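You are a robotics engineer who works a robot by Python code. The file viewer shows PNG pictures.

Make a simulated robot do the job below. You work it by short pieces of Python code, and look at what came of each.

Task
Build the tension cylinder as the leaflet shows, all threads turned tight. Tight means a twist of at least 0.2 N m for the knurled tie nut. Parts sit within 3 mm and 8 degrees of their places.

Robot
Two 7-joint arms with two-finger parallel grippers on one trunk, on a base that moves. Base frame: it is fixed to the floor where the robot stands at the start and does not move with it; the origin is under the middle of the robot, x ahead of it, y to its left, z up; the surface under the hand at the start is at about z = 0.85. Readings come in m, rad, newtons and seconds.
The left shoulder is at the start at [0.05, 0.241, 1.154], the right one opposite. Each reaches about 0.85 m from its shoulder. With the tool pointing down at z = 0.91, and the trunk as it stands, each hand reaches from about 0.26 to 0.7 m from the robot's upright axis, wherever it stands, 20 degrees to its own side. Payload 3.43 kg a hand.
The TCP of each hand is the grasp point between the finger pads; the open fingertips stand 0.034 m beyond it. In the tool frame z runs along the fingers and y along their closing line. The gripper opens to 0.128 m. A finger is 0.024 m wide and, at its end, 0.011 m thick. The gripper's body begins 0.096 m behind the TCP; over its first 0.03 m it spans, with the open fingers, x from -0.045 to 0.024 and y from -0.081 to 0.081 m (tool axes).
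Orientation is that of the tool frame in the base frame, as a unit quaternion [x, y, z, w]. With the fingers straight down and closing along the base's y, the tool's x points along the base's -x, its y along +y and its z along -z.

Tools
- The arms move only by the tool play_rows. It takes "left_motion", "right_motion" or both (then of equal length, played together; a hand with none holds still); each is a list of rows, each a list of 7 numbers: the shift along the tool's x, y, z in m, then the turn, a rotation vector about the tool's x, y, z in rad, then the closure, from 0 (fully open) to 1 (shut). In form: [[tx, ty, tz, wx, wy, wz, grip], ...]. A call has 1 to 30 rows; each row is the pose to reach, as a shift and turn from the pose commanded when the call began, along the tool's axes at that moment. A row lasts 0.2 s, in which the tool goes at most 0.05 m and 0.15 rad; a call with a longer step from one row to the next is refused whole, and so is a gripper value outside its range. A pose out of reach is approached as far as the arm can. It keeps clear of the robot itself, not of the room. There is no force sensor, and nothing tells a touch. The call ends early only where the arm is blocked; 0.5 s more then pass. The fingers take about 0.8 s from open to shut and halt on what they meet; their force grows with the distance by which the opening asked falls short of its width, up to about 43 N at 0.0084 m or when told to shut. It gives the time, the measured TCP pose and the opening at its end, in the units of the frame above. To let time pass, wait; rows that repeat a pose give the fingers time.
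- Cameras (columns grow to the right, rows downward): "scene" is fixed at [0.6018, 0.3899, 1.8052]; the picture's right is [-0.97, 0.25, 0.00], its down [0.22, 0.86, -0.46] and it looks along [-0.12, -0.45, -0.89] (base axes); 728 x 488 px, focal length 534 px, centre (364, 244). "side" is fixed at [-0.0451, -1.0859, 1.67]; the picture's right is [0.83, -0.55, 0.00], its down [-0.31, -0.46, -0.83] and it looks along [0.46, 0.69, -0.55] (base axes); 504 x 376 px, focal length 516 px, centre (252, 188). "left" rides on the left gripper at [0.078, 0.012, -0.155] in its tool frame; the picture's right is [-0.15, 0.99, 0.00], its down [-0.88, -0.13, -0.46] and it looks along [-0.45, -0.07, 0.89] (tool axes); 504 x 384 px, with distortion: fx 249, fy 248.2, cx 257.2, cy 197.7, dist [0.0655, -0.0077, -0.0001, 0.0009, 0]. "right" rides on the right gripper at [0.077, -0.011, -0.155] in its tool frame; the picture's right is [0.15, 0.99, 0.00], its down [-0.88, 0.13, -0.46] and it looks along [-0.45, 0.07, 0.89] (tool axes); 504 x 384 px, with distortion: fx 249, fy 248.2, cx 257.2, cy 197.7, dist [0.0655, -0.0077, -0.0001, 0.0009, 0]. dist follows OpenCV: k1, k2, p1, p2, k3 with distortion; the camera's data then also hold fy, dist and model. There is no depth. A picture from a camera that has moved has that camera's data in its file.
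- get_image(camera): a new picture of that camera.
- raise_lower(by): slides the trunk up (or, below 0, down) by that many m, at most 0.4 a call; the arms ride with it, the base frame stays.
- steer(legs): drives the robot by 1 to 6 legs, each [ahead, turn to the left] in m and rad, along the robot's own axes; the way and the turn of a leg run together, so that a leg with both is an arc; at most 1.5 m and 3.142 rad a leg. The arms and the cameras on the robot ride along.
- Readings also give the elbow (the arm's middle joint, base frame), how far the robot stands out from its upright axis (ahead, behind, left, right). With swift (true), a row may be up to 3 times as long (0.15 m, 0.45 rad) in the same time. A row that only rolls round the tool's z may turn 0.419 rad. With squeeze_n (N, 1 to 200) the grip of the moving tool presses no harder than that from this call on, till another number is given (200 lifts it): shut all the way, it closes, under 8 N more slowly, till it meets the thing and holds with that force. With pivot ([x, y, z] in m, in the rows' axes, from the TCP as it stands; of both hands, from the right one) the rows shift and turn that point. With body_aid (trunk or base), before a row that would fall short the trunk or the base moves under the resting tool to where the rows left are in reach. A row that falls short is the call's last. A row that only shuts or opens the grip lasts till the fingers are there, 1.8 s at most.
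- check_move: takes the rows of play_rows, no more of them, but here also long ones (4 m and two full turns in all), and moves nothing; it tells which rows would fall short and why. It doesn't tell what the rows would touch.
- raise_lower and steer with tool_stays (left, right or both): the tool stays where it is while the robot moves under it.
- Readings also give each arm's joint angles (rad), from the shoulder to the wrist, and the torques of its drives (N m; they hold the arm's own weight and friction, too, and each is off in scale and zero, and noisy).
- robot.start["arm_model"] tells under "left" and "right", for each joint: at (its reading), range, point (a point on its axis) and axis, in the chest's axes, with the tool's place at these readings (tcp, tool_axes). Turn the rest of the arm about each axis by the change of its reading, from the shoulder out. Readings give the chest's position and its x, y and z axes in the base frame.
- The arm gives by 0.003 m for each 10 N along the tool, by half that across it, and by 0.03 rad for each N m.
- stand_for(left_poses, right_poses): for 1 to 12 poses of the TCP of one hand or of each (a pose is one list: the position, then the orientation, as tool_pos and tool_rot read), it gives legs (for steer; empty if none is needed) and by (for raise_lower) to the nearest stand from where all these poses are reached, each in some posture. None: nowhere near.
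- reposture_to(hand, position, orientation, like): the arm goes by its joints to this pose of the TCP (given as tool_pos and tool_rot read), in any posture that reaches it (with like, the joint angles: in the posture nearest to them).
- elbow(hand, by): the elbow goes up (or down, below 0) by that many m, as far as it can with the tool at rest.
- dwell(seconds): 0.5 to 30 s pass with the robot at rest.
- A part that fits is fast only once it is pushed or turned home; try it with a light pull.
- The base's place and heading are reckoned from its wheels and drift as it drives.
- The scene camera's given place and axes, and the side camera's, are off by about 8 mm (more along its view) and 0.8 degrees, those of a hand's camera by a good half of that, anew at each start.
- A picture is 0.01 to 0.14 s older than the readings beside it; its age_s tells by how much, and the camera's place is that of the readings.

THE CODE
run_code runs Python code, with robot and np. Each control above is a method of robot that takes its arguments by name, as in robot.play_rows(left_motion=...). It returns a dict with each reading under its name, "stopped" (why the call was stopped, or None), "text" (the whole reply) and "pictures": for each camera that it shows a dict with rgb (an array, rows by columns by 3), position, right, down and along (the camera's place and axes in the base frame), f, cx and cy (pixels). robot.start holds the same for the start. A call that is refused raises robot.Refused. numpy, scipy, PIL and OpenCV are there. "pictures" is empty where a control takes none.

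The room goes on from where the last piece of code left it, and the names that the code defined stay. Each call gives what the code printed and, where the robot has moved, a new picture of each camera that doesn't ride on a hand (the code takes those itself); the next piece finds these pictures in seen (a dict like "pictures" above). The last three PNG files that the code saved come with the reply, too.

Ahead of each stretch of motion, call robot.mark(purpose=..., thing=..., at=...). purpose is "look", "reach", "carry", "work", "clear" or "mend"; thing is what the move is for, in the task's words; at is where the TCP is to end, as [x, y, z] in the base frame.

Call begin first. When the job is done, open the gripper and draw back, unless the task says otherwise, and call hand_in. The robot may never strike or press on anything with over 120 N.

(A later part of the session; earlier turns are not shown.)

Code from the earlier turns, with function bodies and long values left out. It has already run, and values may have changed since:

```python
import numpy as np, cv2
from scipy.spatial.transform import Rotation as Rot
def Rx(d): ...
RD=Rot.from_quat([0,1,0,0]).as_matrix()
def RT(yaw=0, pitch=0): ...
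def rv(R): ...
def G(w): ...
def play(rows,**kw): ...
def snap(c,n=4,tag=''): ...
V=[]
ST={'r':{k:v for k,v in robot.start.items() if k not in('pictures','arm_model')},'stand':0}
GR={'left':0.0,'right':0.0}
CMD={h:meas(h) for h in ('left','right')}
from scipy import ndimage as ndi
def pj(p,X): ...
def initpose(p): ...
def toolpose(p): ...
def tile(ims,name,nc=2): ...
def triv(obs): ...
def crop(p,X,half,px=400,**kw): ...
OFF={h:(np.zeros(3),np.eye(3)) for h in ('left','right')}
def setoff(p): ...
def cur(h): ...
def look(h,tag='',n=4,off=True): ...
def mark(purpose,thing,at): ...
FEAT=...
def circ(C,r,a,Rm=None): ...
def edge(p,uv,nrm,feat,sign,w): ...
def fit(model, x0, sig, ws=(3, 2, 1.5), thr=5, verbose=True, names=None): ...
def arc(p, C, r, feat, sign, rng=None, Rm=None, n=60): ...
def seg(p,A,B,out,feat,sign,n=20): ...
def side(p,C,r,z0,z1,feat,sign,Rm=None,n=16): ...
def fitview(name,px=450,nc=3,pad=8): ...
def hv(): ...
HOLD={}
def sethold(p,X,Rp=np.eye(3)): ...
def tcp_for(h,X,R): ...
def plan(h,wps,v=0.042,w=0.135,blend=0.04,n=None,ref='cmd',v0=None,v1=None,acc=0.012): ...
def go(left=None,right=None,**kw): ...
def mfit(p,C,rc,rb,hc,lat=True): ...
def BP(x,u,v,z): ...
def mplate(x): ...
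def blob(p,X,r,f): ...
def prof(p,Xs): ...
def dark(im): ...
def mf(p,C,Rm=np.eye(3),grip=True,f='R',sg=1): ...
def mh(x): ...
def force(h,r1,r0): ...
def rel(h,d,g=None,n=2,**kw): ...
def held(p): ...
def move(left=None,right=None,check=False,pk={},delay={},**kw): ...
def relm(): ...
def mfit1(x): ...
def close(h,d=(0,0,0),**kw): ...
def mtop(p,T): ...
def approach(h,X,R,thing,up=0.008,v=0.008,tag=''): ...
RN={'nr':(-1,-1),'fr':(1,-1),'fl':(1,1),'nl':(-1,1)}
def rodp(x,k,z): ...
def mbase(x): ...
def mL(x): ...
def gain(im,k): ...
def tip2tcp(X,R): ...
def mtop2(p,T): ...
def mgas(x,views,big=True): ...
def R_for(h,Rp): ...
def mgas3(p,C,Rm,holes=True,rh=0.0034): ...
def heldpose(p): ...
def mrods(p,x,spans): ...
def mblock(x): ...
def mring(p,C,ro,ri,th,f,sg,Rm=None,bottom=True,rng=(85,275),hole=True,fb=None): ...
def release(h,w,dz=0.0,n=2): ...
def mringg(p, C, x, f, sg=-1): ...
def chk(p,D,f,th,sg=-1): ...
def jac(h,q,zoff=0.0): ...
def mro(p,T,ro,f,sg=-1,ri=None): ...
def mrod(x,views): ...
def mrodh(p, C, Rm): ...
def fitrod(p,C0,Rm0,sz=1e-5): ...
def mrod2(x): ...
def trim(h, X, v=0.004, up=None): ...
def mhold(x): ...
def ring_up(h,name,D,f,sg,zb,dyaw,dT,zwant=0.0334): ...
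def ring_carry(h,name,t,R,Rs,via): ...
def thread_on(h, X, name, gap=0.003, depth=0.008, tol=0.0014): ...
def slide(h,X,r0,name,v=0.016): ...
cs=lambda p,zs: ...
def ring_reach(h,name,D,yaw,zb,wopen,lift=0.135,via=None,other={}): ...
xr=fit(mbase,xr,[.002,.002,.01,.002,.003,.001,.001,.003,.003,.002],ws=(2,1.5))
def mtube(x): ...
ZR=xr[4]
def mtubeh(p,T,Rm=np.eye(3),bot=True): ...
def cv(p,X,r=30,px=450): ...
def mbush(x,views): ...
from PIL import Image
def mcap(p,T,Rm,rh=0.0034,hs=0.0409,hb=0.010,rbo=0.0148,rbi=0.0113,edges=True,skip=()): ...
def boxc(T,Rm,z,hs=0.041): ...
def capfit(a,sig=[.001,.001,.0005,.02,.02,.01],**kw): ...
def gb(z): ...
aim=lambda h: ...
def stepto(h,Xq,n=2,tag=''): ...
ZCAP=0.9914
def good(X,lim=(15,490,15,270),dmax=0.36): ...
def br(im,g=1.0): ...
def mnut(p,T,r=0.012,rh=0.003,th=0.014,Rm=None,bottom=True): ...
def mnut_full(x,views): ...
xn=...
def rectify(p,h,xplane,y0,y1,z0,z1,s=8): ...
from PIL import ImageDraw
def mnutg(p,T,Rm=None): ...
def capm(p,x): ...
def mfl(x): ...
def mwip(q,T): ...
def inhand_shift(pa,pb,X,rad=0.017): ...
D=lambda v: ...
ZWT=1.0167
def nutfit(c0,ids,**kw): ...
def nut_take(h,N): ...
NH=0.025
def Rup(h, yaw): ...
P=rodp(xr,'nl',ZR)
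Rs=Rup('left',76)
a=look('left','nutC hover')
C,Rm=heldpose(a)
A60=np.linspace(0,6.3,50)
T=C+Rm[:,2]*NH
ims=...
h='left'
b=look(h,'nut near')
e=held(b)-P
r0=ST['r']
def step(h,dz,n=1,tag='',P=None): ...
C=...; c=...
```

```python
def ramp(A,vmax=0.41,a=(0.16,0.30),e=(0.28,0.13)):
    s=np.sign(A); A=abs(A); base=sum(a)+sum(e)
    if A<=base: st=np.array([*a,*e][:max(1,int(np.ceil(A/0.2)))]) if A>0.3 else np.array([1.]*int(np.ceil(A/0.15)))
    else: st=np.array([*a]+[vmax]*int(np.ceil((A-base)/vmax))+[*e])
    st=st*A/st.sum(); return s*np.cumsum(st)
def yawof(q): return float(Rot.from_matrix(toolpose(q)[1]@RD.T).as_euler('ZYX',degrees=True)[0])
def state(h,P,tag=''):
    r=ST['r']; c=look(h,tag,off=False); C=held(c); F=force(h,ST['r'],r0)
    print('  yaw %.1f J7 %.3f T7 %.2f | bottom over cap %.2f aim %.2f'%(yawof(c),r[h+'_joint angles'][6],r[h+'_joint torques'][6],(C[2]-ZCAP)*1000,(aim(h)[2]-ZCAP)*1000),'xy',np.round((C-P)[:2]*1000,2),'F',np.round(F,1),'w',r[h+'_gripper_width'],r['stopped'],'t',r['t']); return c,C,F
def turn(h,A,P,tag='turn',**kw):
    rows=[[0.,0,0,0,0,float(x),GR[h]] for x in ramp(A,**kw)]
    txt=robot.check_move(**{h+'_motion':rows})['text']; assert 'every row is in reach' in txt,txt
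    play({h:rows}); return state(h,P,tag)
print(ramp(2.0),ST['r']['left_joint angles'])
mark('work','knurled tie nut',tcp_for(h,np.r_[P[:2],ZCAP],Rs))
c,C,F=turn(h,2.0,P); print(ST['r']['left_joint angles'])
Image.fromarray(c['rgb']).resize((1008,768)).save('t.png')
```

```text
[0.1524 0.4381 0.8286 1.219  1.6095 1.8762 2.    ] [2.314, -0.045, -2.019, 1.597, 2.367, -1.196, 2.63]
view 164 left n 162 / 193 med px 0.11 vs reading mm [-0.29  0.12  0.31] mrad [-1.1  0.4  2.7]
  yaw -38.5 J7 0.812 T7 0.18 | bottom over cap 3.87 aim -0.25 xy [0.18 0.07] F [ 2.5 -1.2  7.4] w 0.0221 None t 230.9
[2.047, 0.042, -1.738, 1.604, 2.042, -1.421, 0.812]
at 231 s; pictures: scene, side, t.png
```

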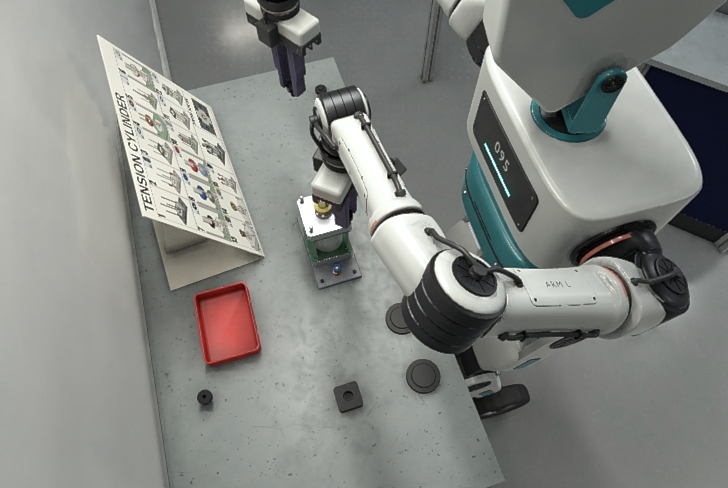

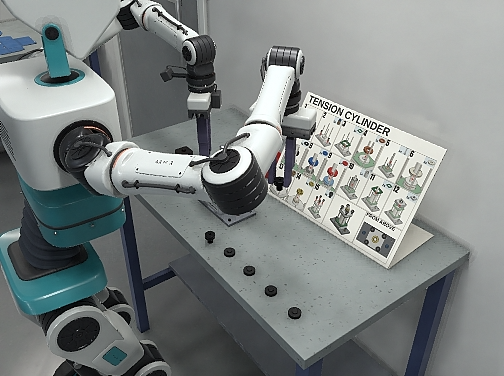

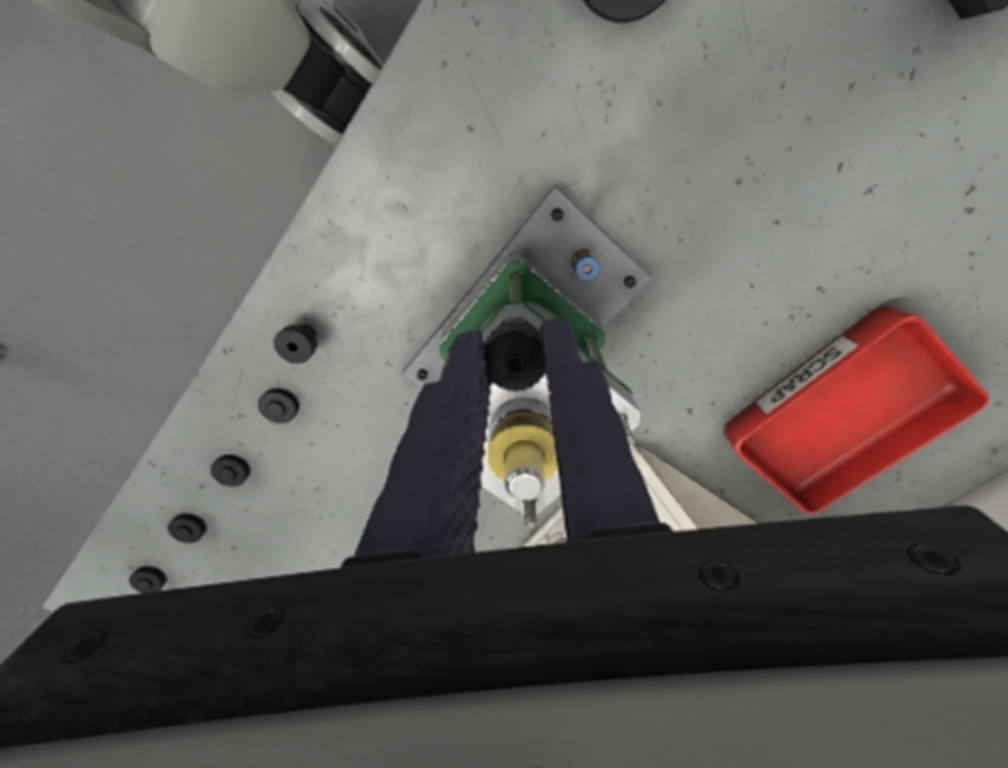

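```python
print([l for l in ST['r']['text'].split('\n') if 'allow' in l])
c,C,F=turn(h,3.65,P); print(ST['r']['left_joint angles'],[l for l in ST['r']['text'].split('\n') if 'allow' in l])
Image.fromarray(c['rgb']).resize((1008,768)).save('t.png')
```

```text
["left joints allow a turn about the tool's z of: [3.84, -2.618]"]
view 165 left n 145 / 181 med px 0.13 vs reading mm [-0.46  1.41 -0.44] mrad [-0.2 -2.2  2.3]
  yaw 112.3 J7 -2.745 T7 0.13 | bottom over cap 3.36 aim -0.25 xy [-0.49 -0.08] F [3.  0.  3.5] w 0.0221 None t 233.4
[1.759, 0.045, -1.431, 1.597, 1.766, -1.709, -2.745] ["left joints allow a turn about the tool's z of: [0.175, -6.283]"]
at 233 s; pictures: scene, side, t.png
```

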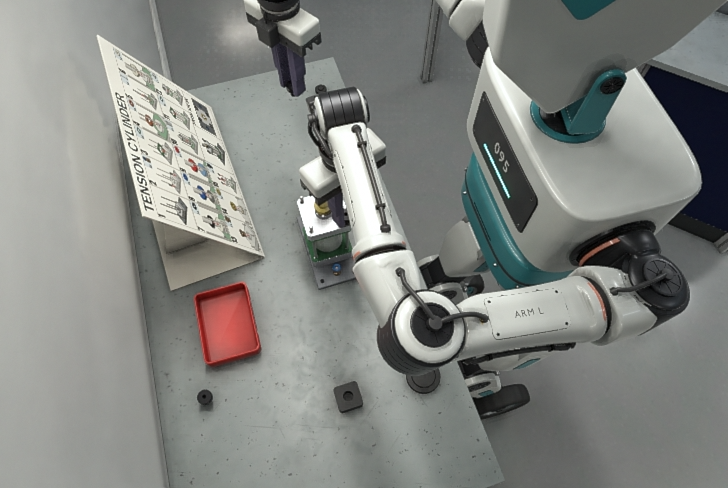

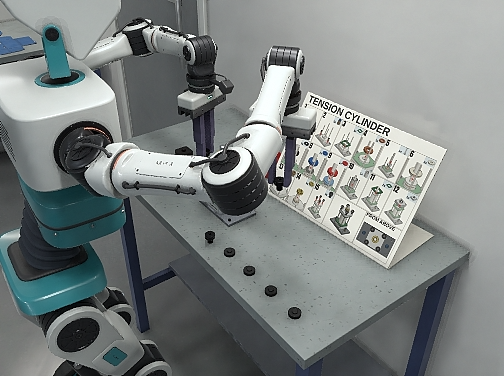

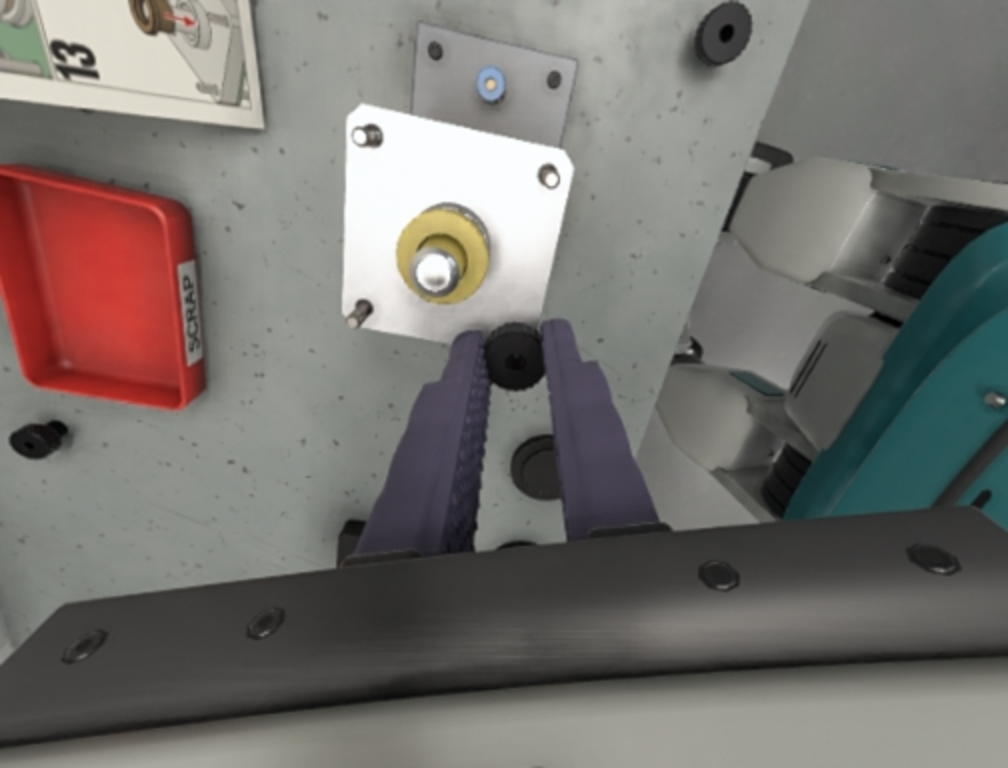

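```python
def rewind(h,A,P,zn,wopen=0.033,dxy=(0,0)):
    # zn: height of the nut's bottom; the tips pass over the wiper and the nut while the wrist winds back
    Rc_=CMD[h][1]; D=lambda v:[float(q) for q in Rc_.T@np.array(v,float)]
    a0=aim(h); tipz=a0[2]+HOLD[h][0][2]-0.0343; up=max(ZWT+0.0035,zn+NH+0.001)-tipz; dn=zn-0.0005-a0[2]; g=G(wopen)
    rows=[[0.,0,0,0,0,0,g],D([0,0,up*0.55])+[0,0,-0.05,g],D([0,0,up])+[0,0,-0.19,g]]
    rows+=[D([0,0,up])+[0,0,float(-0.19+x),g] for x in ramp(-(A-0.19-0.08),a=(0.30,),e=(0.30,0.18))]
    rows+=[D([dxy[0],dxy[1],(up+dn)/2])+[0,0,-A,g],D([dxy[0],dxy[1],dn])+[0,0,-A,g]]
    txt=robot.check_move(**{h+'_motion':rows})['text']; assert 'every row is in reach' in txt,txt
    play({h:rows}); c,C,F=state(h,P,'rewound'); return c,C,F
zn=C[2]
c,C,F=rewind(h,5.9,P,zn); print(ST['r']['left_joint angles'])
x=fit(lambda x:mnut(c,np.array([P[0]+x[0],P[1]+x[1],zn+NH]),*xn[3:6],bottom=False),[0,0],[.002,.002])
Image.fromarray(c['rgb']).resize((1008,768)).save('t.png')
```

```text
view 166 left n 118 / 150 med px 0.11 vs reading mm [0.58 0.04 0.28] mrad [-0.1 -0.6  0.3]
  yaw 90.3 J7 2.817 T7 0.18 | bottom over cap 1.38 aim 2.86 xy [-0.89 -0.07] F [-0.4 -0.7 -1. ] w 0.0329 None t 237.9
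[2.388, -0.091, -2.101, 1.599, 2.475, -1.136, 2.817]
fit [-0.23  0.  ] sd [0.06 0.05] res [(26, 0.11), (21, 0.6)]
at 238 s; pictures: scene, side, t.png
```

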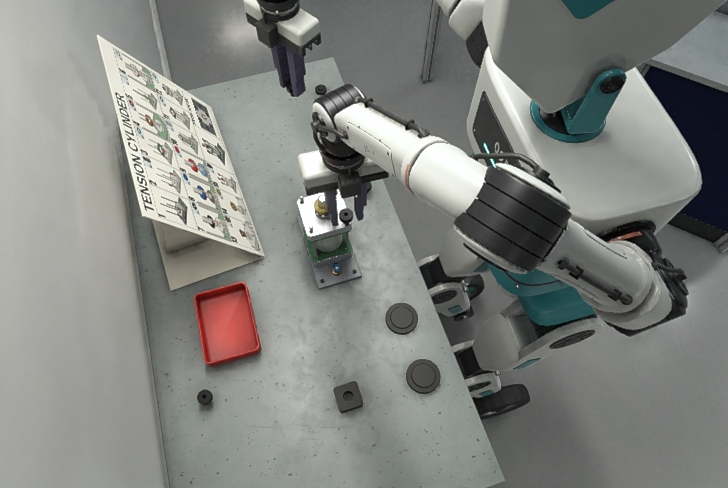

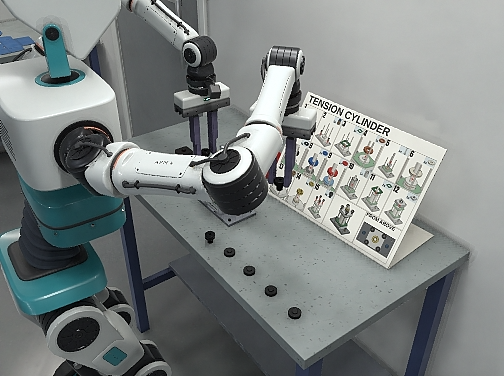

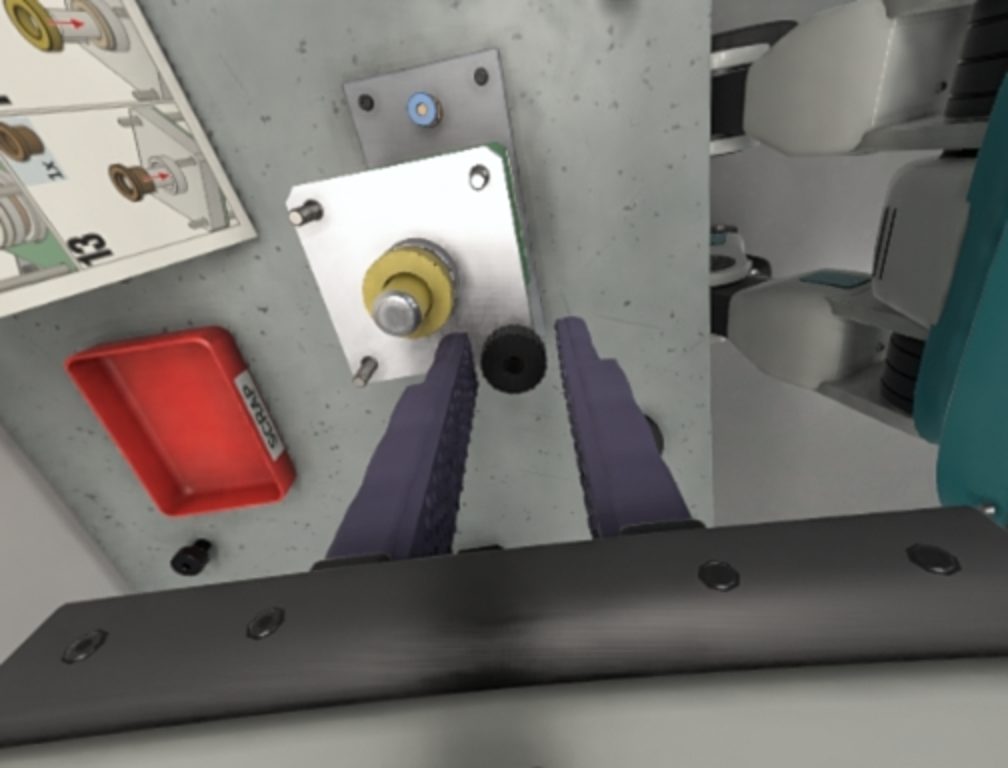

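```python
def stroke(h,A,P,zn,cview,**kw):
    # close on the nut whose bottom is at zn, then turn
    t,R=toolpose(cview); HOLD[h]=(np.array([0,0,t[2]-zn]),HOLD[h][1]); OFF[h]=(np.r_[OFF[h][0][:2],t[2]-CMD[h][0][2]],OFF[h][1])
    rows=[[0.,0,0,0,0,0,1.0]]+[[0.,0,0,0,0,float(x),1.0] for x in ramp(A,**kw)]
    txt=robot.check_move(**{h+'_motion':rows})['text']; assert 'every row is in reach' in txt,txt
    play({h:rows}); return state(h,P,'stroke')
c,C,F=stroke(h,5.9,P,zn,c); print(ST['r']['left_joint angles'],HOLD[h][0])
Image.fromarray(c['rgb']).resize((1008,768)).save('t.png')
```

```text
view 167 left n 145 / 178 med px 0.12 vs reading mm [-0.21  1.49 -0.02] mrad [-0.  -0.   1.4]
  yaw 112.1 J7 -2.751 T7 0.17 | bottom over cap 2.56 aim 3.36 xy [-0.45 -0.07] F [  2.   -1.2 -12.1] w 0.0237 None t 242.4
[1.777, 0.045, -1.454, 1.597, 1.782, -1.689, -2.751] [0.     0.     0.0459]
at 242 s; pictures: scene, side, t.png
```

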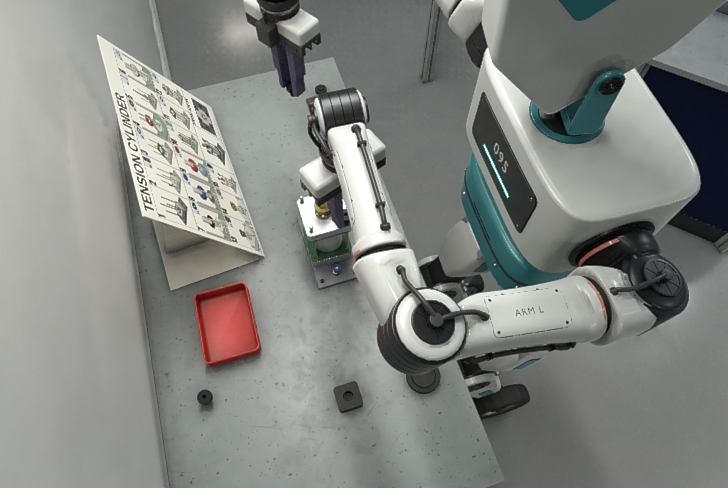

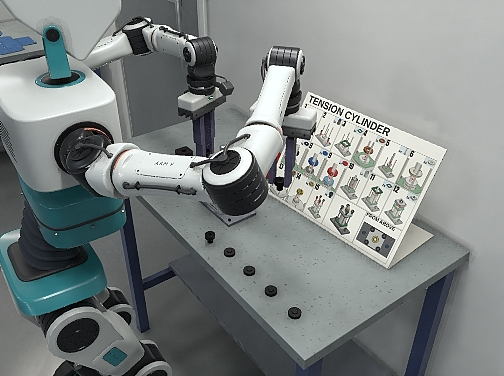

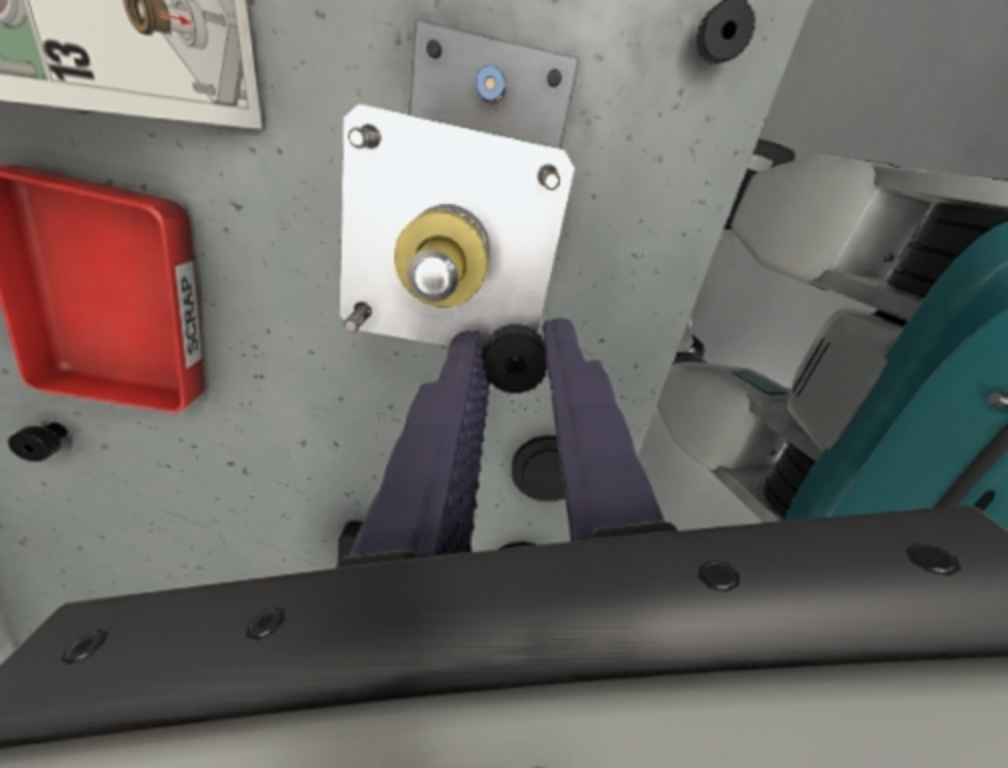

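```python
zn=ZCAP+0.0026; tot=11.55
HOLD[h]=(np.array([0,0,0.047]),HOLD[h][1])
c,C,F=rewind(h,5.9,P,zn,dxy=(0.0004,0))
assert np.hypot(*(C-P)[:2])<0.002
c,C,F=stroke(h,5.9,P,zn,c); tot+=5.9; print(HOLD[h][0])
```

```text
view 168 left n 115 / 153 med px 0.12 vs reading mm [ 0.17  0.86 -0.17] mrad [-0.  -0.6 -0.3]
  yaw 90.3 J7 2.782 T7 0.18 | bottom over cap 3.52 aim 2.10 xy [-0.67 -0.46] F [-1.  -0.4  0.7] w 0.0328 None t 247.3
view 169 left n 148 / 184 med px 0.12 vs reading mm [0.23 0.54 0.44] mrad [-1.2 -0.1  1.6]
  yaw 112.0 J7 -2.754 T7 0.16 | bottom over cap 1.52 aim 2.60 xy [-0.27 -0.54] F [ 2.5 -1.3 -8.8] w 0.0223 None t 251.7
[0.     0.     0.0479]
at 252 s; pictures: scene, side
```

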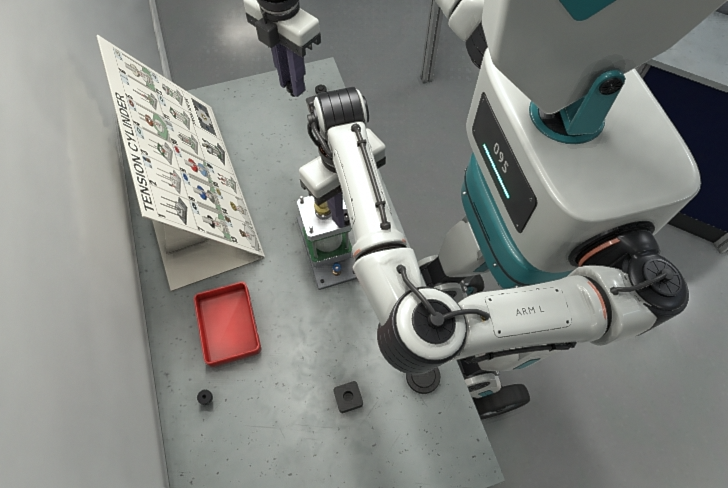

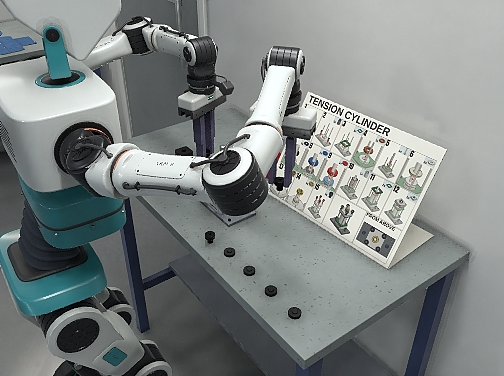

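```python
zn=ZCAP+0.00165
HOLD[h]=(np.array([0,0,0.047]),HOLD[h][1])
c,C,F=rewind(h,5.9,P,zn,dxy=(0.0003,0.0003))
assert np.hypot(*(C-P)[:2])<0.002
T70={'left':0.19,'right':0.08}
tq=lambda h:abs(ST['r'][h+'_joint torques'][6]-T70[h])
c,C,F=stroke(h,1.55,P,zn,c); tot+=1.55; left_=5.9-1.55
while tq(h)<0.12 and left_>0.1:
    A=min(1.45,left_); c,C,F=turn(h,A,P); tot+=A; left_-=A
print(tot,tot/2/np.pi,left_)
```

```text
view 170 left n 118 / 149 med px 0.12 vs reading mm [ 0.46  1.03 -0.3 ] mrad [-0.1  0.1 -0.4]
  yaw 90.6 J7 2.801 T7 0.21 | bottom over cap 0.01 aim 1.15 xy [0.43 1.05] F [-0.5 -0.7 -0.5] w 0.033 None t 256.5
view 171 left n 207 / 270 med px 0.10 vs reading mm [ 0.22  1.28 -0.39] mrad [ 0.8 -0.3  0.6]
  yaw 1.4 J7 1.449 T7 0.17 | bottom over cap 1.11 aim 1.65 xy [1.03 0.37] F [ 2.2 -2.8 -4.7] w 0.0236 None t 258.9
view 172 left n 99 / 115 med px 0.10 vs reading mm [-0.26  0.2  -0.18] mrad [-0.   0.3  0.8]
  yaw -81.6 J7 0.087 T7 0.18 | bottom over cap 0.97 aim 1.65 xy [ 0.32 -1.12] F [ 0.8 -3.3 -7.4] w 0.0236 None t 260.4
view 173 left n 136 / 165 med px 0.11 vs reading mm [-0.86  0.67 -0.03] mrad [ 1.1 -1.1  1.6]
  yaw -164.6 J7 -1.318 T7 0.18 | bottom over cap 0.72 aim 1.65 xy [-1.28 -0.63] F [ 0.3 -0.5 -9.7] w 0.0236 None t 261.9
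view 174 left n 146 / 180 med px 0.12 vs reading mm [-0.41  1.3   0.53] mrad [-0.2 -1.  -1. ]
  yaw 112.3 J7 -2.747 T7 0.17 | bottom over cap 0.57 aim 1.65 xy [-0.87  1.01] F [  1.3   1.  -11.3] w 0.0236 None t 263.5
23.35 3.7162679211957563 4.440892098500626e-16
at 263 s; pictures: scene, side
```

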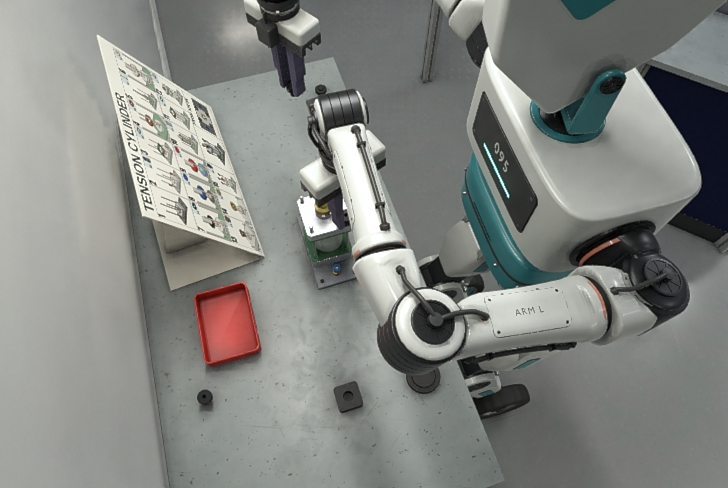

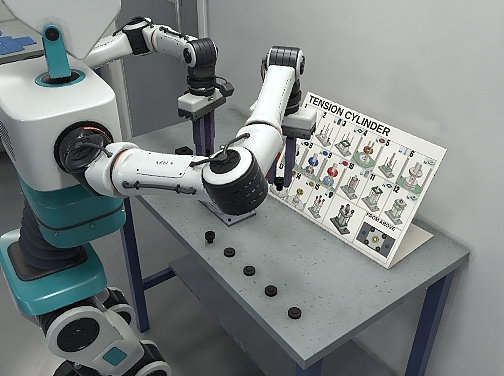

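```python
zn=ZCAP+0.0007
HOLD[h]=(np.array([0,0,0.047]),HOLD[h][1])
c,C,F=rewind(h,5.9,P,zn,dxy=(0.0,-0.0004))
assert np.hypot(*(C-P)[:2])<0.002
c,C,F=stroke(h,1.6,P,zn,c); tot+=1.6; left_=5.9-1.6
while tq(h)<0.10 and left_>0.1:
    A=min(0.6,left_); c,C,F=turn(h,A,P,a=(0.3,),e=(0.3,)); tot+=A; left_-=A
print(tot,tot/2/np.pi,left_)
print('yaw lag',np.round(rv(toolpose(c)[1]@(OFF[h][1]@CMD[h][1]).T)*1000,1))
```

```text
view 175 left n 117 / 157 med px 0.14 vs reading mm [-0.04  0.74 -0.8 ] mrad [-2.   0.8 -0.7]
  yaw 90.3 J7 2.773 T7 0.18 | bottom over cap 0.10 aim 0.20 xy [-0.4  -0.45] F [-1.1 -1.  -0. ] w 0.0326 None t 268.3
view 176 left n 197 / 269 med px 0.11 vs reading mm [-0.39  0.15 -1.07] mrad [-0.6 -1.   0.2]
  yaw -1.6 J7 1.381 T7 0.17 | bottom over cap 0.32 aim 0.70 xy [-0.83  0.33] F [-1.7 -1.9 -5.6] w 0.0222 None t 270.5
view 177 left n 167 / 205 med px 0.12 vs reading mm [0.26 0.23 0.03] mrad [-1.1 -0.9  1. ]
  yaw -36.0 J7 0.829 T7 0.16 | bottom over cap 0.19 aim 0.70 xy [-0.49  0.61] F [-1.3 -1.5 -5.6] w 0.0222 None t 271.3
view 178 left n 107 / 124 med px 0.09 vs reading mm [0.19 0.49 0.2 ] mrad [-0.5  0.1 -0.2]
  yaw -70.2 J7 0.262 T7 0.15 | bottom over cap 0.21 aim 0.70 xy [-0.17  0.83] F [-0.9  0.  -6. ] w 0.0222 None t 272.1
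view 179 left n 104 / 123 med px 0.10 vs reading mm [ 0.01 -0.42  0.1 ] mrad [ 0.7 -0.7  1.5]
  yaw -104.8 J7 -0.312 T7 0.14 | bottom over cap 0.15 aim 0.70 xy [0.29 0.53] F [ 1.1 -1.6 -7. ] w 0.0222 None t 273.0
view 180 left n 139 / 161 med px 0.10 vs reading mm [-0.49 -0.03 -0.35] mrad [-0.2  0.5  0.1]
  yaw -138.8 J7 -0.881 T7 0.23 | bottom over cap 0.04 aim 0.70 xy [0.54 0.21] F [ 2.4  0.5 -8. ] w 0.0222 None t 274.1
view 181 left n 144 / 182 med px 0.12 vs reading mm [-0.21 -0.12 -0.35] mrad [-0.7 -0.4 -0.8]
  yaw -173.2 J7 -1.464 T7 0.15 | bottom over cap -0.08 aim 0.70 xy [ 0.52 -0.23] F [  4.2  -0.2 -10.5] w 0.0222 None t 275.0
view 182 left n 168 / 205 med px 0.12 vs reading mm [-0.34  0.14 -0.4 ] mrad [ 1.  -0.2 -1.6]
  yaw 152.3 J7 -2.056 T7 0.17 | bottom over cap -0.19 aim 0.70 xy [ 0.28 -0.67] F [  2.9   0.9 -11. ] w 0.0222 None t 275.8
view 183 left n 151 / 193 med px 0.13 vs reading mm [-0.59  0.81  0.2 ] mrad [ 0.9 -2.  -0.3]
  yaw 117.8 J7 -2.651 T7 0.15 | bottom over cap -0.20 aim 0.70 xy [-0.08 -0.72] F [  2.1  -0.6 -11.9] w 0.0222 None t 276.6
view 184 left n 146 / 177 med px 0.13 vs reading mm [0.16 0.94 0.2 ] mrad [ 0.3 -0.6  1.5]
  yaw 112.5 J7 -2.742 T7 0.16 | bottom over cap -0.21 aim 0.70 xy [-0.17 -0.71] F [  2.4   0.9 -11.5] w 0.0222 None t 277.1
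29.250000000000014 4.655282085437941 0.0
yaw lag [ 0.2 -0.6  6.3]
at 277 s; pictures: scene, side
```

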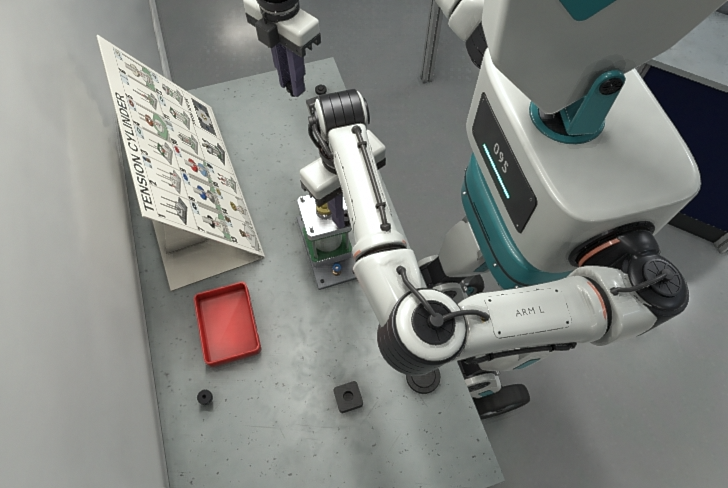

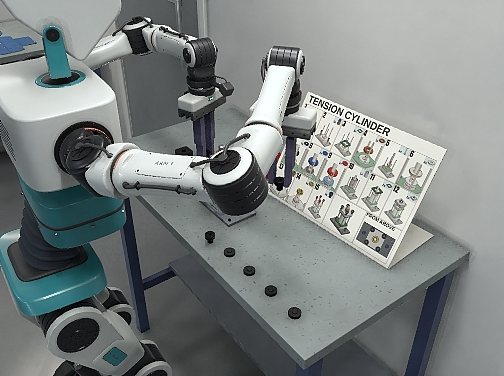

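```python
zn=ZCAP-0.0002
HOLD[h]=(np.array([0,0,0.047]),HOLD[h][1])
c,C,F=rewind(h,5.9,P,zn,dxy=(0.0002,0.0002))
assert np.hypot(*(C-P)[:2])<0.002
T70['left']=0.17
c,C,F=stroke(h,1.9,P,zn,c); tot+=1.9; left_=5.9-1.9
for i in range(3):
    if tq(h)>0.10: break
    A=0.5; c,C,F=turn(h,A,P,a=(0.3,),e=(0.3,)); tot+=A; left_-=A
print(tot,tot/2/np.pi,left_)
print('yaw lag',np.round(rv(toolpose(c)[1]@(OFF[h][1]@CMD[h][1]).T)*1000,1))
ps=snap('side',8); initpose(ps) if 'Rc' not in ps else None
tile([br(crop(c,np.r_[P[:2],1.012],0.03,px=600),0.6),crop(ps,np.r_[P[:2],1.0],0.05,px=600)],'t.png',2)
```

```text
view 185 left n 115 / 146 med px 0.12 vs reading mm [ 0.01  1.32 -0.15] mrad [-0.6 -1.1  0.2]
  yaw 90.4 J7 2.780 T7 0.16 | bottom over cap 0.04 aim -0.70 xy [-1.    1.03] F [-0.8 -0.8  0. ] w 0.0334 None t 281.7
view 186 left n 202 / 256 med px 0.12 vs reading mm [ 0.    0.85 -0.25] mrad [-0.2 -1.1  3.1]
  yaw -18.4 J7 1.114 T7 0.14 | bottom over cap 0.52 aim -0.20 xy [0.73 0.04] F [ 2.1 -2.3 -3.6] w 0.0231 None t 284.1
view 187 left n 139 / 162 med px 0.11 vs reading mm [-0.15  1.04 -0.82] mrad [-2.5  0.3  3.4]
  yaw -46.4 J7 0.656 T7 -0.08 | bottom over cap 0.71 aim -0.20 xy [0.17 0.04] F [ 0.9 -1.9 -1.3] w 0.0235 None t 284.9
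31.650000000000013 5.037253948858489 3.5
yaw lag [ 2.7  6.  17. ]
at 285 s; pictures: scene, side, t.png
```

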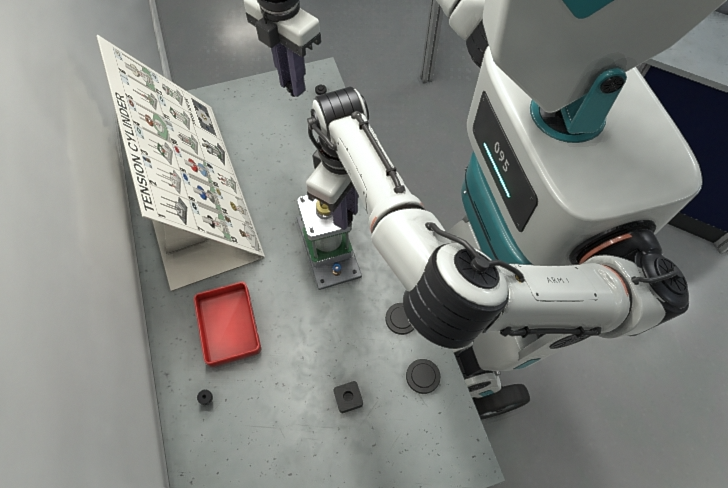

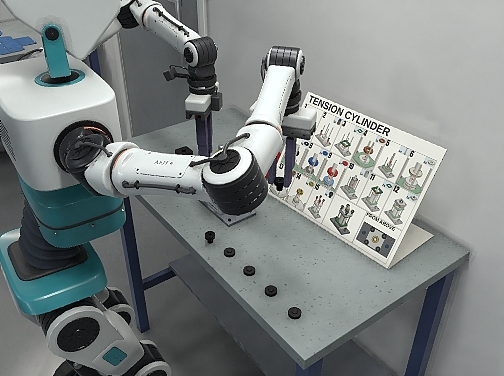

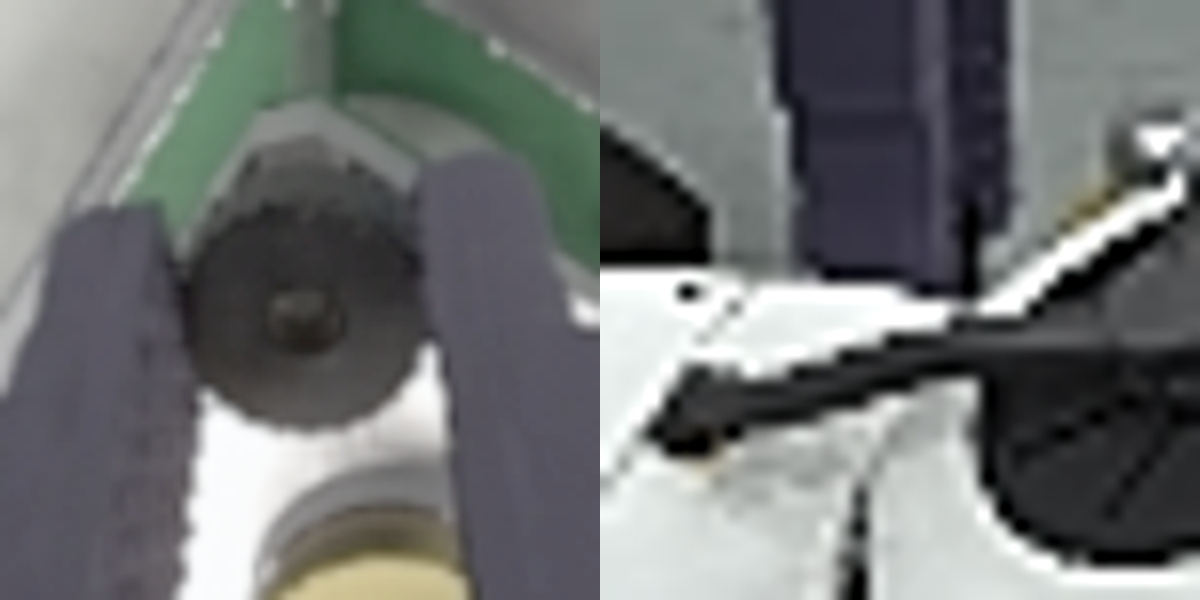

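```python
def t7(h,n=8):
    v=[robot.get_image(camera=h)[h+'_joint torques'][6] for i in range(n)]; return np.round(v,2),round(float(np.mean(v)),3)
print(t7(h))
cprev=c
c,C,F=turn(h,0.2,P); tot+=0.2
print(t7(h),'yaw lag',np.round(rv(toolpose(c)[1]@(OFF[h][1]@CMD[h][1]).T)*1000,1))
tile([br(crop(q,np.r_[P[:2],1.012],0.022,px=600),0.5) for q in (cprev,c)],'t.png',2)
```

```text
Traceback (most recent call last):
  File "code145", line 3, in <module>
    print(t7(h))
          ~~^^^
  File "code145", line 2, in t7
    v=[robot.get_image(camera=h)[h+'_joint torques'][6] for i in range(n)]; return np.round(v,2),round(float(np.mean(v)),3)
       ~~~~~~~~~~~~~~~~~~~~~~~~~^^^^^^^^^^^^^^^^^^^^
KeyError: 'left_joint torques'
at 285 s; pictures: none, as the robot has not moved
```

```python
q=robot.get_image(camera='left'); print(list(q.keys())); print(q['text'][:600])
q=robot.check_move(left_motion=[[0,0,0,0,0,0.1,1.0]]); print(list(q.keys()),q['text'][:300])
```

```text
['stopped', 'text', 'taken', 'pictures']
taken
['stopped', 'text', 'every row is in reach', 'pictures'] every row is in reach
at 285 s; pictures: scene, side
```

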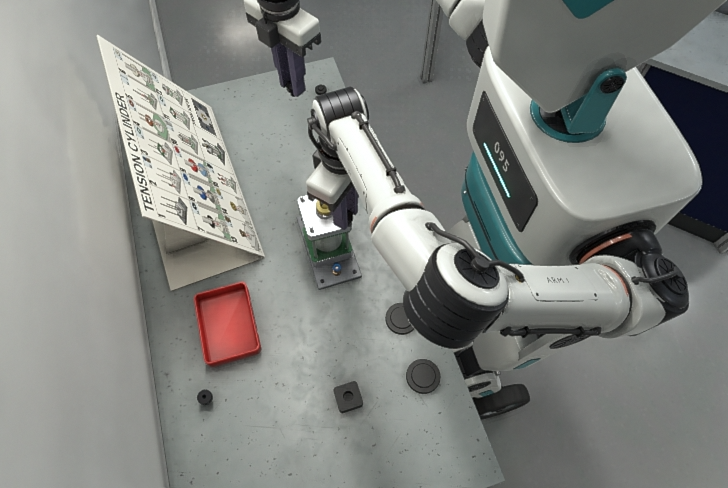

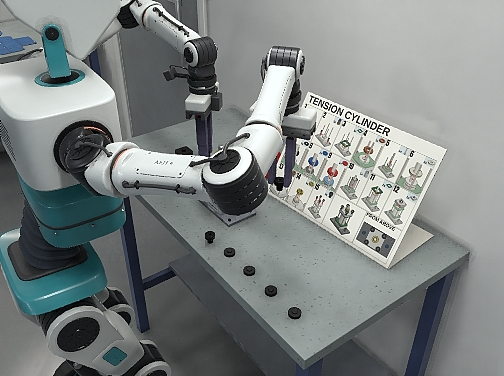

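```python
cprev=c
lag=lambda c:np.round(rv(toolpose(c)[1]@(OFF[c['cam']][1]@CMD[c['cam']][1]).T)*1000,1)
c,C,F=turn(h,0.2,P); tot+=0.2
print('torque',tq(h),'yaw lag',lag(c))
tile([br(crop(q,np.r_[P[:2],1.012],0.022,px=600),0.5) for q in (cprev,c)],'t.png',2)
```

```text
view 189 left n 126 / 138 med px 0.12 vs reading mm [0.39 0.43 0.08] mrad [0.8 2.  6.6]
  yaw -58.2 J7 0.464 T7 0.06 | bottom over cap 0.65 aim -0.20 xy [ 0.09 -0.09] F [ 0.7 -1.7 -2.3] w 0.0235 None t 285.5
torque 0.11000000000000001 yaw lag [-2.1  5.  10.7]
at 286 s; pictures: scene, side, t.png
```

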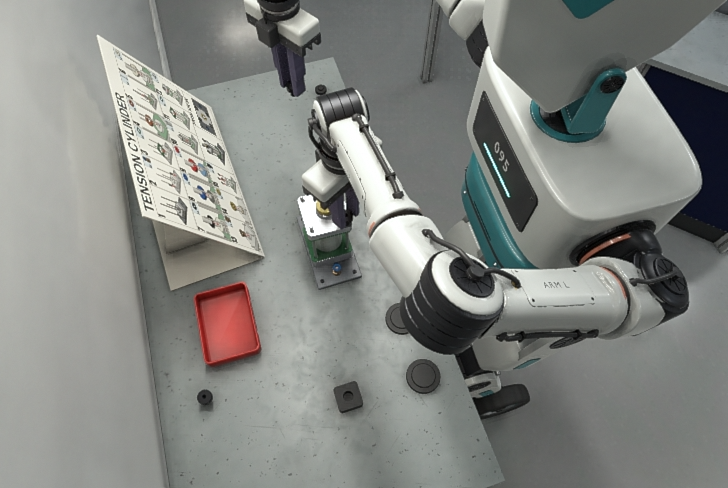

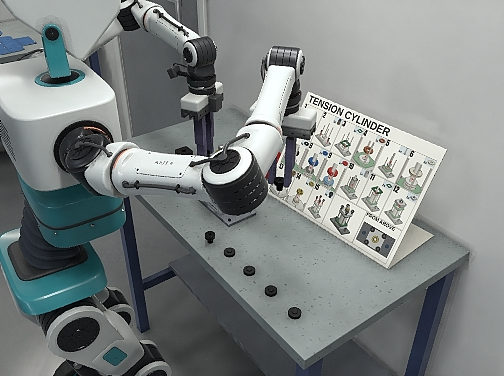

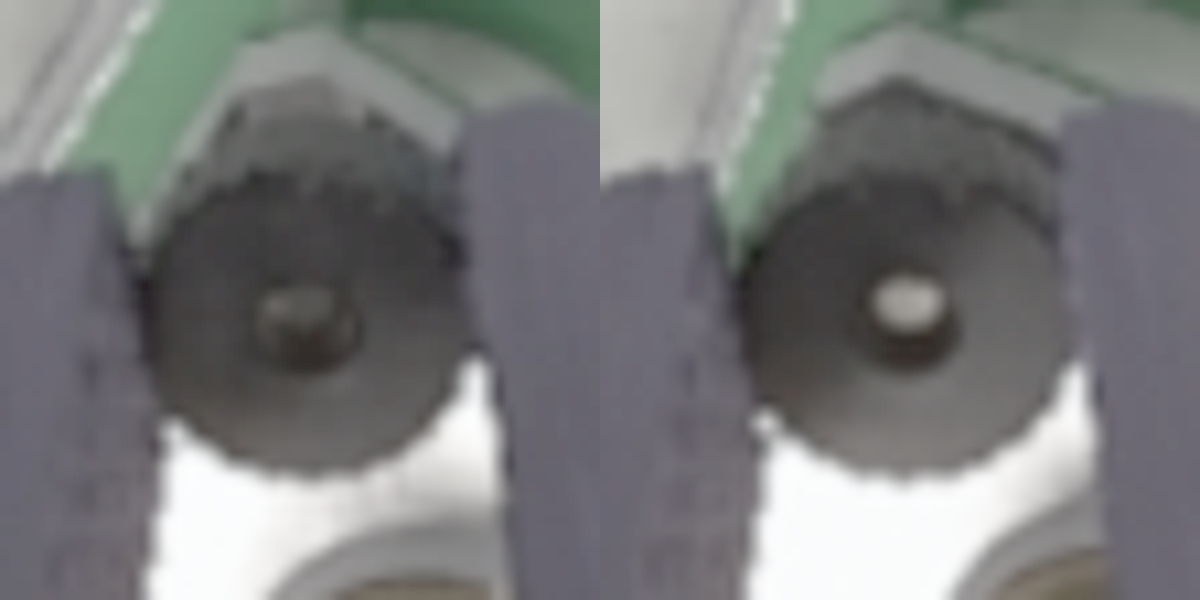

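```python
def knurl(q,Pxy,ztop,rng=(125,235),plot=None):
    x=fit(lambda x:[arc(q,[x[0],x[1],ztop],xn[3],'lum',1,rng)],Pxy,[.001,.001],verbose=False)
    T=np.array([x[0],x[1],ztop]); d=q['oc']-T; a0=np.arctan2(d[1],d[0]); a=a0+np.radians(np.linspace(rng[0],rng[1],140))
    im=q['rgb'].astype(float)@FEAT['lum']; S=lambda r:ndi.map_coordinates(im,pj(q,circ(T,r,a))[:,::-1].T,order=3)
    lo,hi,mid=S(xn[3]-0.0018),S(xn[3]+0.0018),(S(xn[3])+S(xn[3]-0.0003)+S(xn[3]+0.0003))/3
    v=(mid-ndi.gaussian_filter1d(lo,5))/np.maximum(ndi.gaussian_filter1d(hi-lo,5),20); v=v-ndi.gaussian_filter1d(v,14)
    return a,v
out=[]
for i in (178,179,180,186,187,189):
    q=V[i]; a,v=knurl(q,P[:2],toolpose(q)[0][2]-0.047+NH); w=np.hanning(len(a))
    sp={n:np.sum(v*w*np.exp(-1j*n*a))/w.sum()*2 for n in range(12,40)}
    nb=max(sp,key=lambda n:abs(sp[n])); out.append((i,a,v))
    print(i,'yaw %.1f'%yawof(q),'best n',nb,{n:(round(abs(sp[n]),3),round(float(np.degrees(-np.angle(sp[n]))/n),1)) for n in (20,24,28,30,32)})
im=Image.new('RGB',(1400,720),'white'); d=ImageDraw.Draw(im)
for j,(i,a,v) in enumerate(out):
    d.line([(float((np.degrees(x)+170)%360*5),float(60+120*j-400*y)) for x,y in zip(a,v)],fill='black'); d.text((5,120*j+50),str(i),fill='red')
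im.save('t.png')
```

```text
178 yaw -70.2 best n 22 {20: (np.float64(0.058), 1.2), 24: (np.float64(0.065), 2.7), 28: (np.float64(0.023), 4.2), 30: (np.float64(0.007), -4.1), 32: (np.float64(0.013), 0.6)}
179 yaw -104.8 best n 22 {20: (np.float64(0.106), 5.0), 24: (np.float64(0.091), -0.5), 28: (np.float64(0.032), -2.6), 30: (np.float64(0.001), -0.8), 32: (np.float64(0.027), -0.1)}
180 yaw -138.8 best n 23 {20: (np.float64(0.055), 5.8), 24: (np.float64(0.088), -5.1), 28: (np.float64(0.026), 0.9), 30: (np.float64(0.005), -5.3), 32: (np.float64(0.014), -1.8)}
186 yaw -18.4 best n 24 {20: (np.float64(0.022), -7.6), 24: (np.float64(0.104), 1.1), 28: (np.float64(0.027), -3.9), 30: (np.float64(0.005), -0.1), 32: (np.float64(0.012), -0.5)}
187 yaw -46.4 best n 24 {20: (np.float64(0.034), 8.2), 24: (np.float64(0.089), -0.3), 28: (np.float64(0.028), 4.3), 30: (np.float64(0.003), 5.1), 32: (np.float64(0.006), 3.7)}
189 yaw -58.2 best n 24 {20: (np.float64(0.054), -4.9), 24: (np.float64(0.09), -0.4), 28: (np.float64(0.025), 3.1), 30: (np.float64(0.011), 0.5), 32: (np.float64(0.01), 5.0)}
at 286 s; pictures: t.png
```

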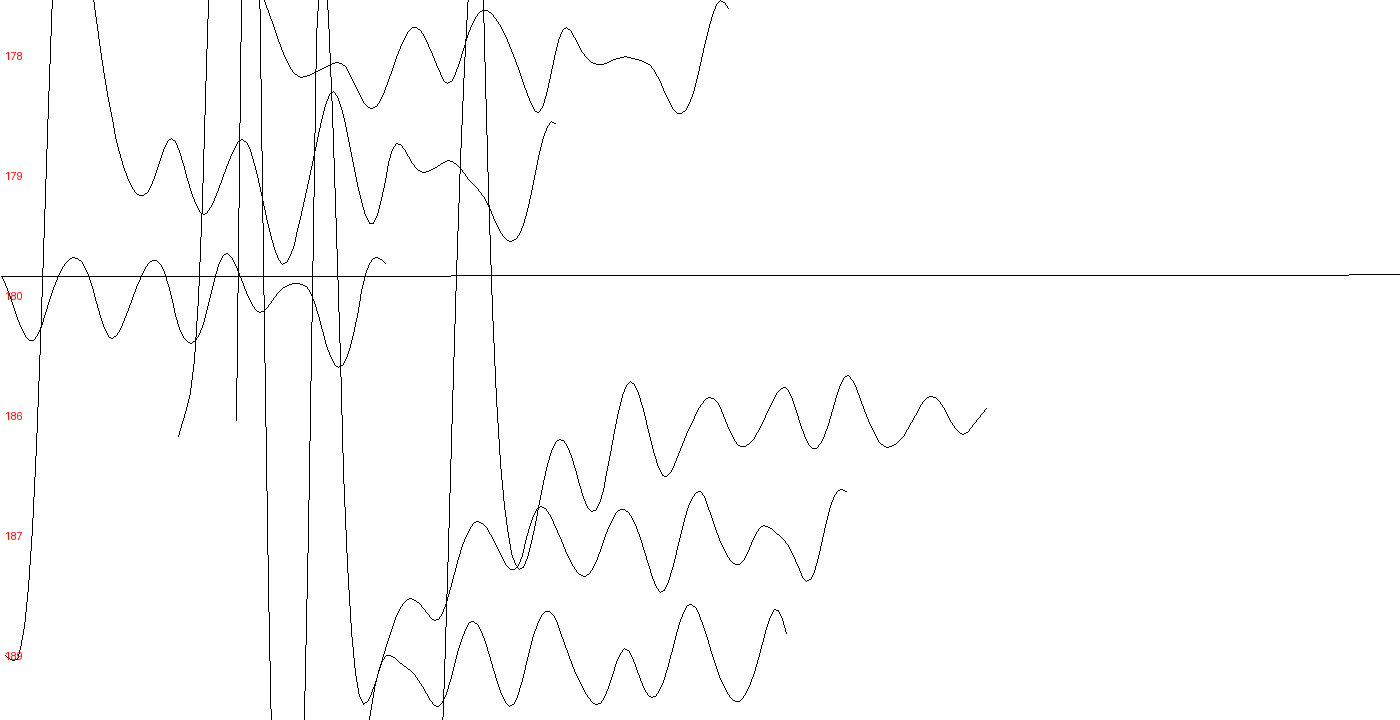

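```python
def kph(q,P):
    a,v=knurl(q,P[:2],toolpose(q)[0][2]-0.047+NH); w=np.hanning(len(a)); z=np.sum(v*w*np.exp(-24j*a))/w.sum()*2; return round(float(np.degrees(-np.angle(z))/24),1),round(float(abs(z)),3)
c,C,F=turn(h,0.38,P,a=(0.2,),e=(0.18,)); tot+=0.38
print('torque',tq(h),'yaw lag',lag(c),'knurl',kph(c,P))
```

```text
view 190 left n 96 / 111 med px 0.08 vs reading mm [-0.68  1.28  0.1 ] mrad [-0.7 -0.7  0.2]
  yaw -79.4 J7 0.113 T7 -0.24 | bottom over cap 0.65 aim -0.20 xy [-0.06  0.74] F [ 0.3  0.3 -3.2] w 0.0227 None t 286.4
torque 0.41000000000000003 yaw lag [ 2.7  4.7 19.9] knurl (1.4, 0.071)
at 286 s; pictures: scene, side
```

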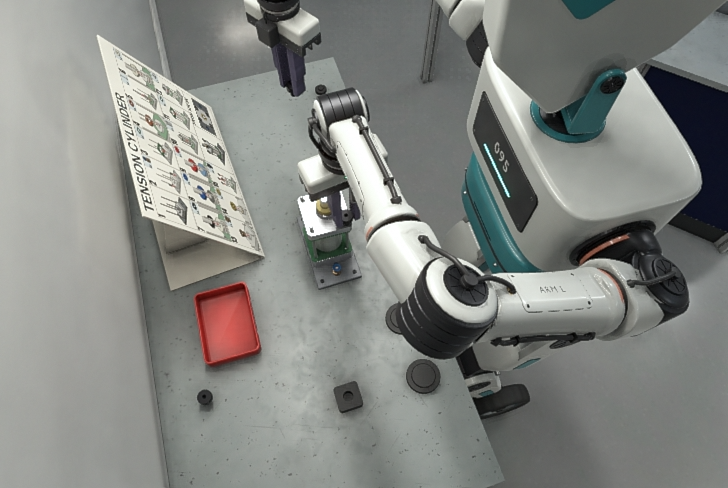

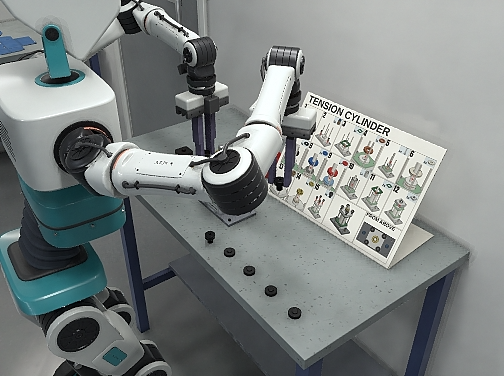

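```python
TORQ={'nl':0.41}
t,R=toolpose(c); mark('clear','knurled tie nut',t+[0,0,0.05])
release('left',0.033)
setoff(c); tl,Rl=cur('left')
h='right'; P=rodp(xr,'fr',ZR); Rs=Rup(h,57); hov=tcp_for(h,P+[0,0,0.010],Rs); waitL=np.array([0.63,0.16,1.07])
mark('carry','knurled tie nut',hov)
go(left=[(tl+[0,0,0.05],Rl,None,0.02),(np.array([0.53,0.04,1.095]),RT(-65),G(0.05)),(waitL,RT(-30))],
   right=[(hov+[0,-0.03,0.03],Rs),(hov,Rs,None,0.012)],delay={'right':6},blend=0.03)
a=look(h,'nutA hover'); C,Rm=heldpose(a); print((C-P)*1000,Rm[:,2],ST['r'][h+'_joint angles'],ST['r'][h+'_joint torques'],[l for l in ST['r']['text'].split('\n') if 'allow' in l])
T=C+Rm[:,2]*NH
x=fit(lambda x:mnutg(a,T+[x[0],x[1],0],Rm),[0,0],[.002,.002])
Image.fromarray(a['rgb']).resize((1008,768)).save('t.png')
```

```text
open 0.0334
  tool [ 0.5015 -0.0622  1.0393] ypr [-79.43   0.01  -0.12] off mm [ 0.68 -0.11  1.37] mrad [-1.8  3.7 18.4]
view 191 right n 82 / 106 med px 0.12 vs reading mm [ 0.24 -0.61  0.09] mrad [-0.2  0.3  0.2]
  tool [ 0.5678 -0.1245  1.0685] ypr [56.74 -0.02 -0.2 ] off mm [-0.16 -0.83 -0.29] mrad [-3.1  1.9 -0.2]
[-0.9486 -1.038   9.6062] [-0.0023 -0.0007  1.    ] [1.892, 0.569, -1.562, 1.735, -1.276, 1.703, -2.946] [13.1, 0.24, 5.88, -1.53, -0.14, -0.04, 0.1] ["left joints allow a turn about the tool's z of: [3.316, -2.967]", "right joints allow a turn about the tool's z of: [6.283, 0.0]"]
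fit [-0.23  0.25] sd [0.07 0.07] res [(18, 0.33), (19, 0.52), (14, 0.43)]
at 291 s; pictures: scene, side, t.png
```

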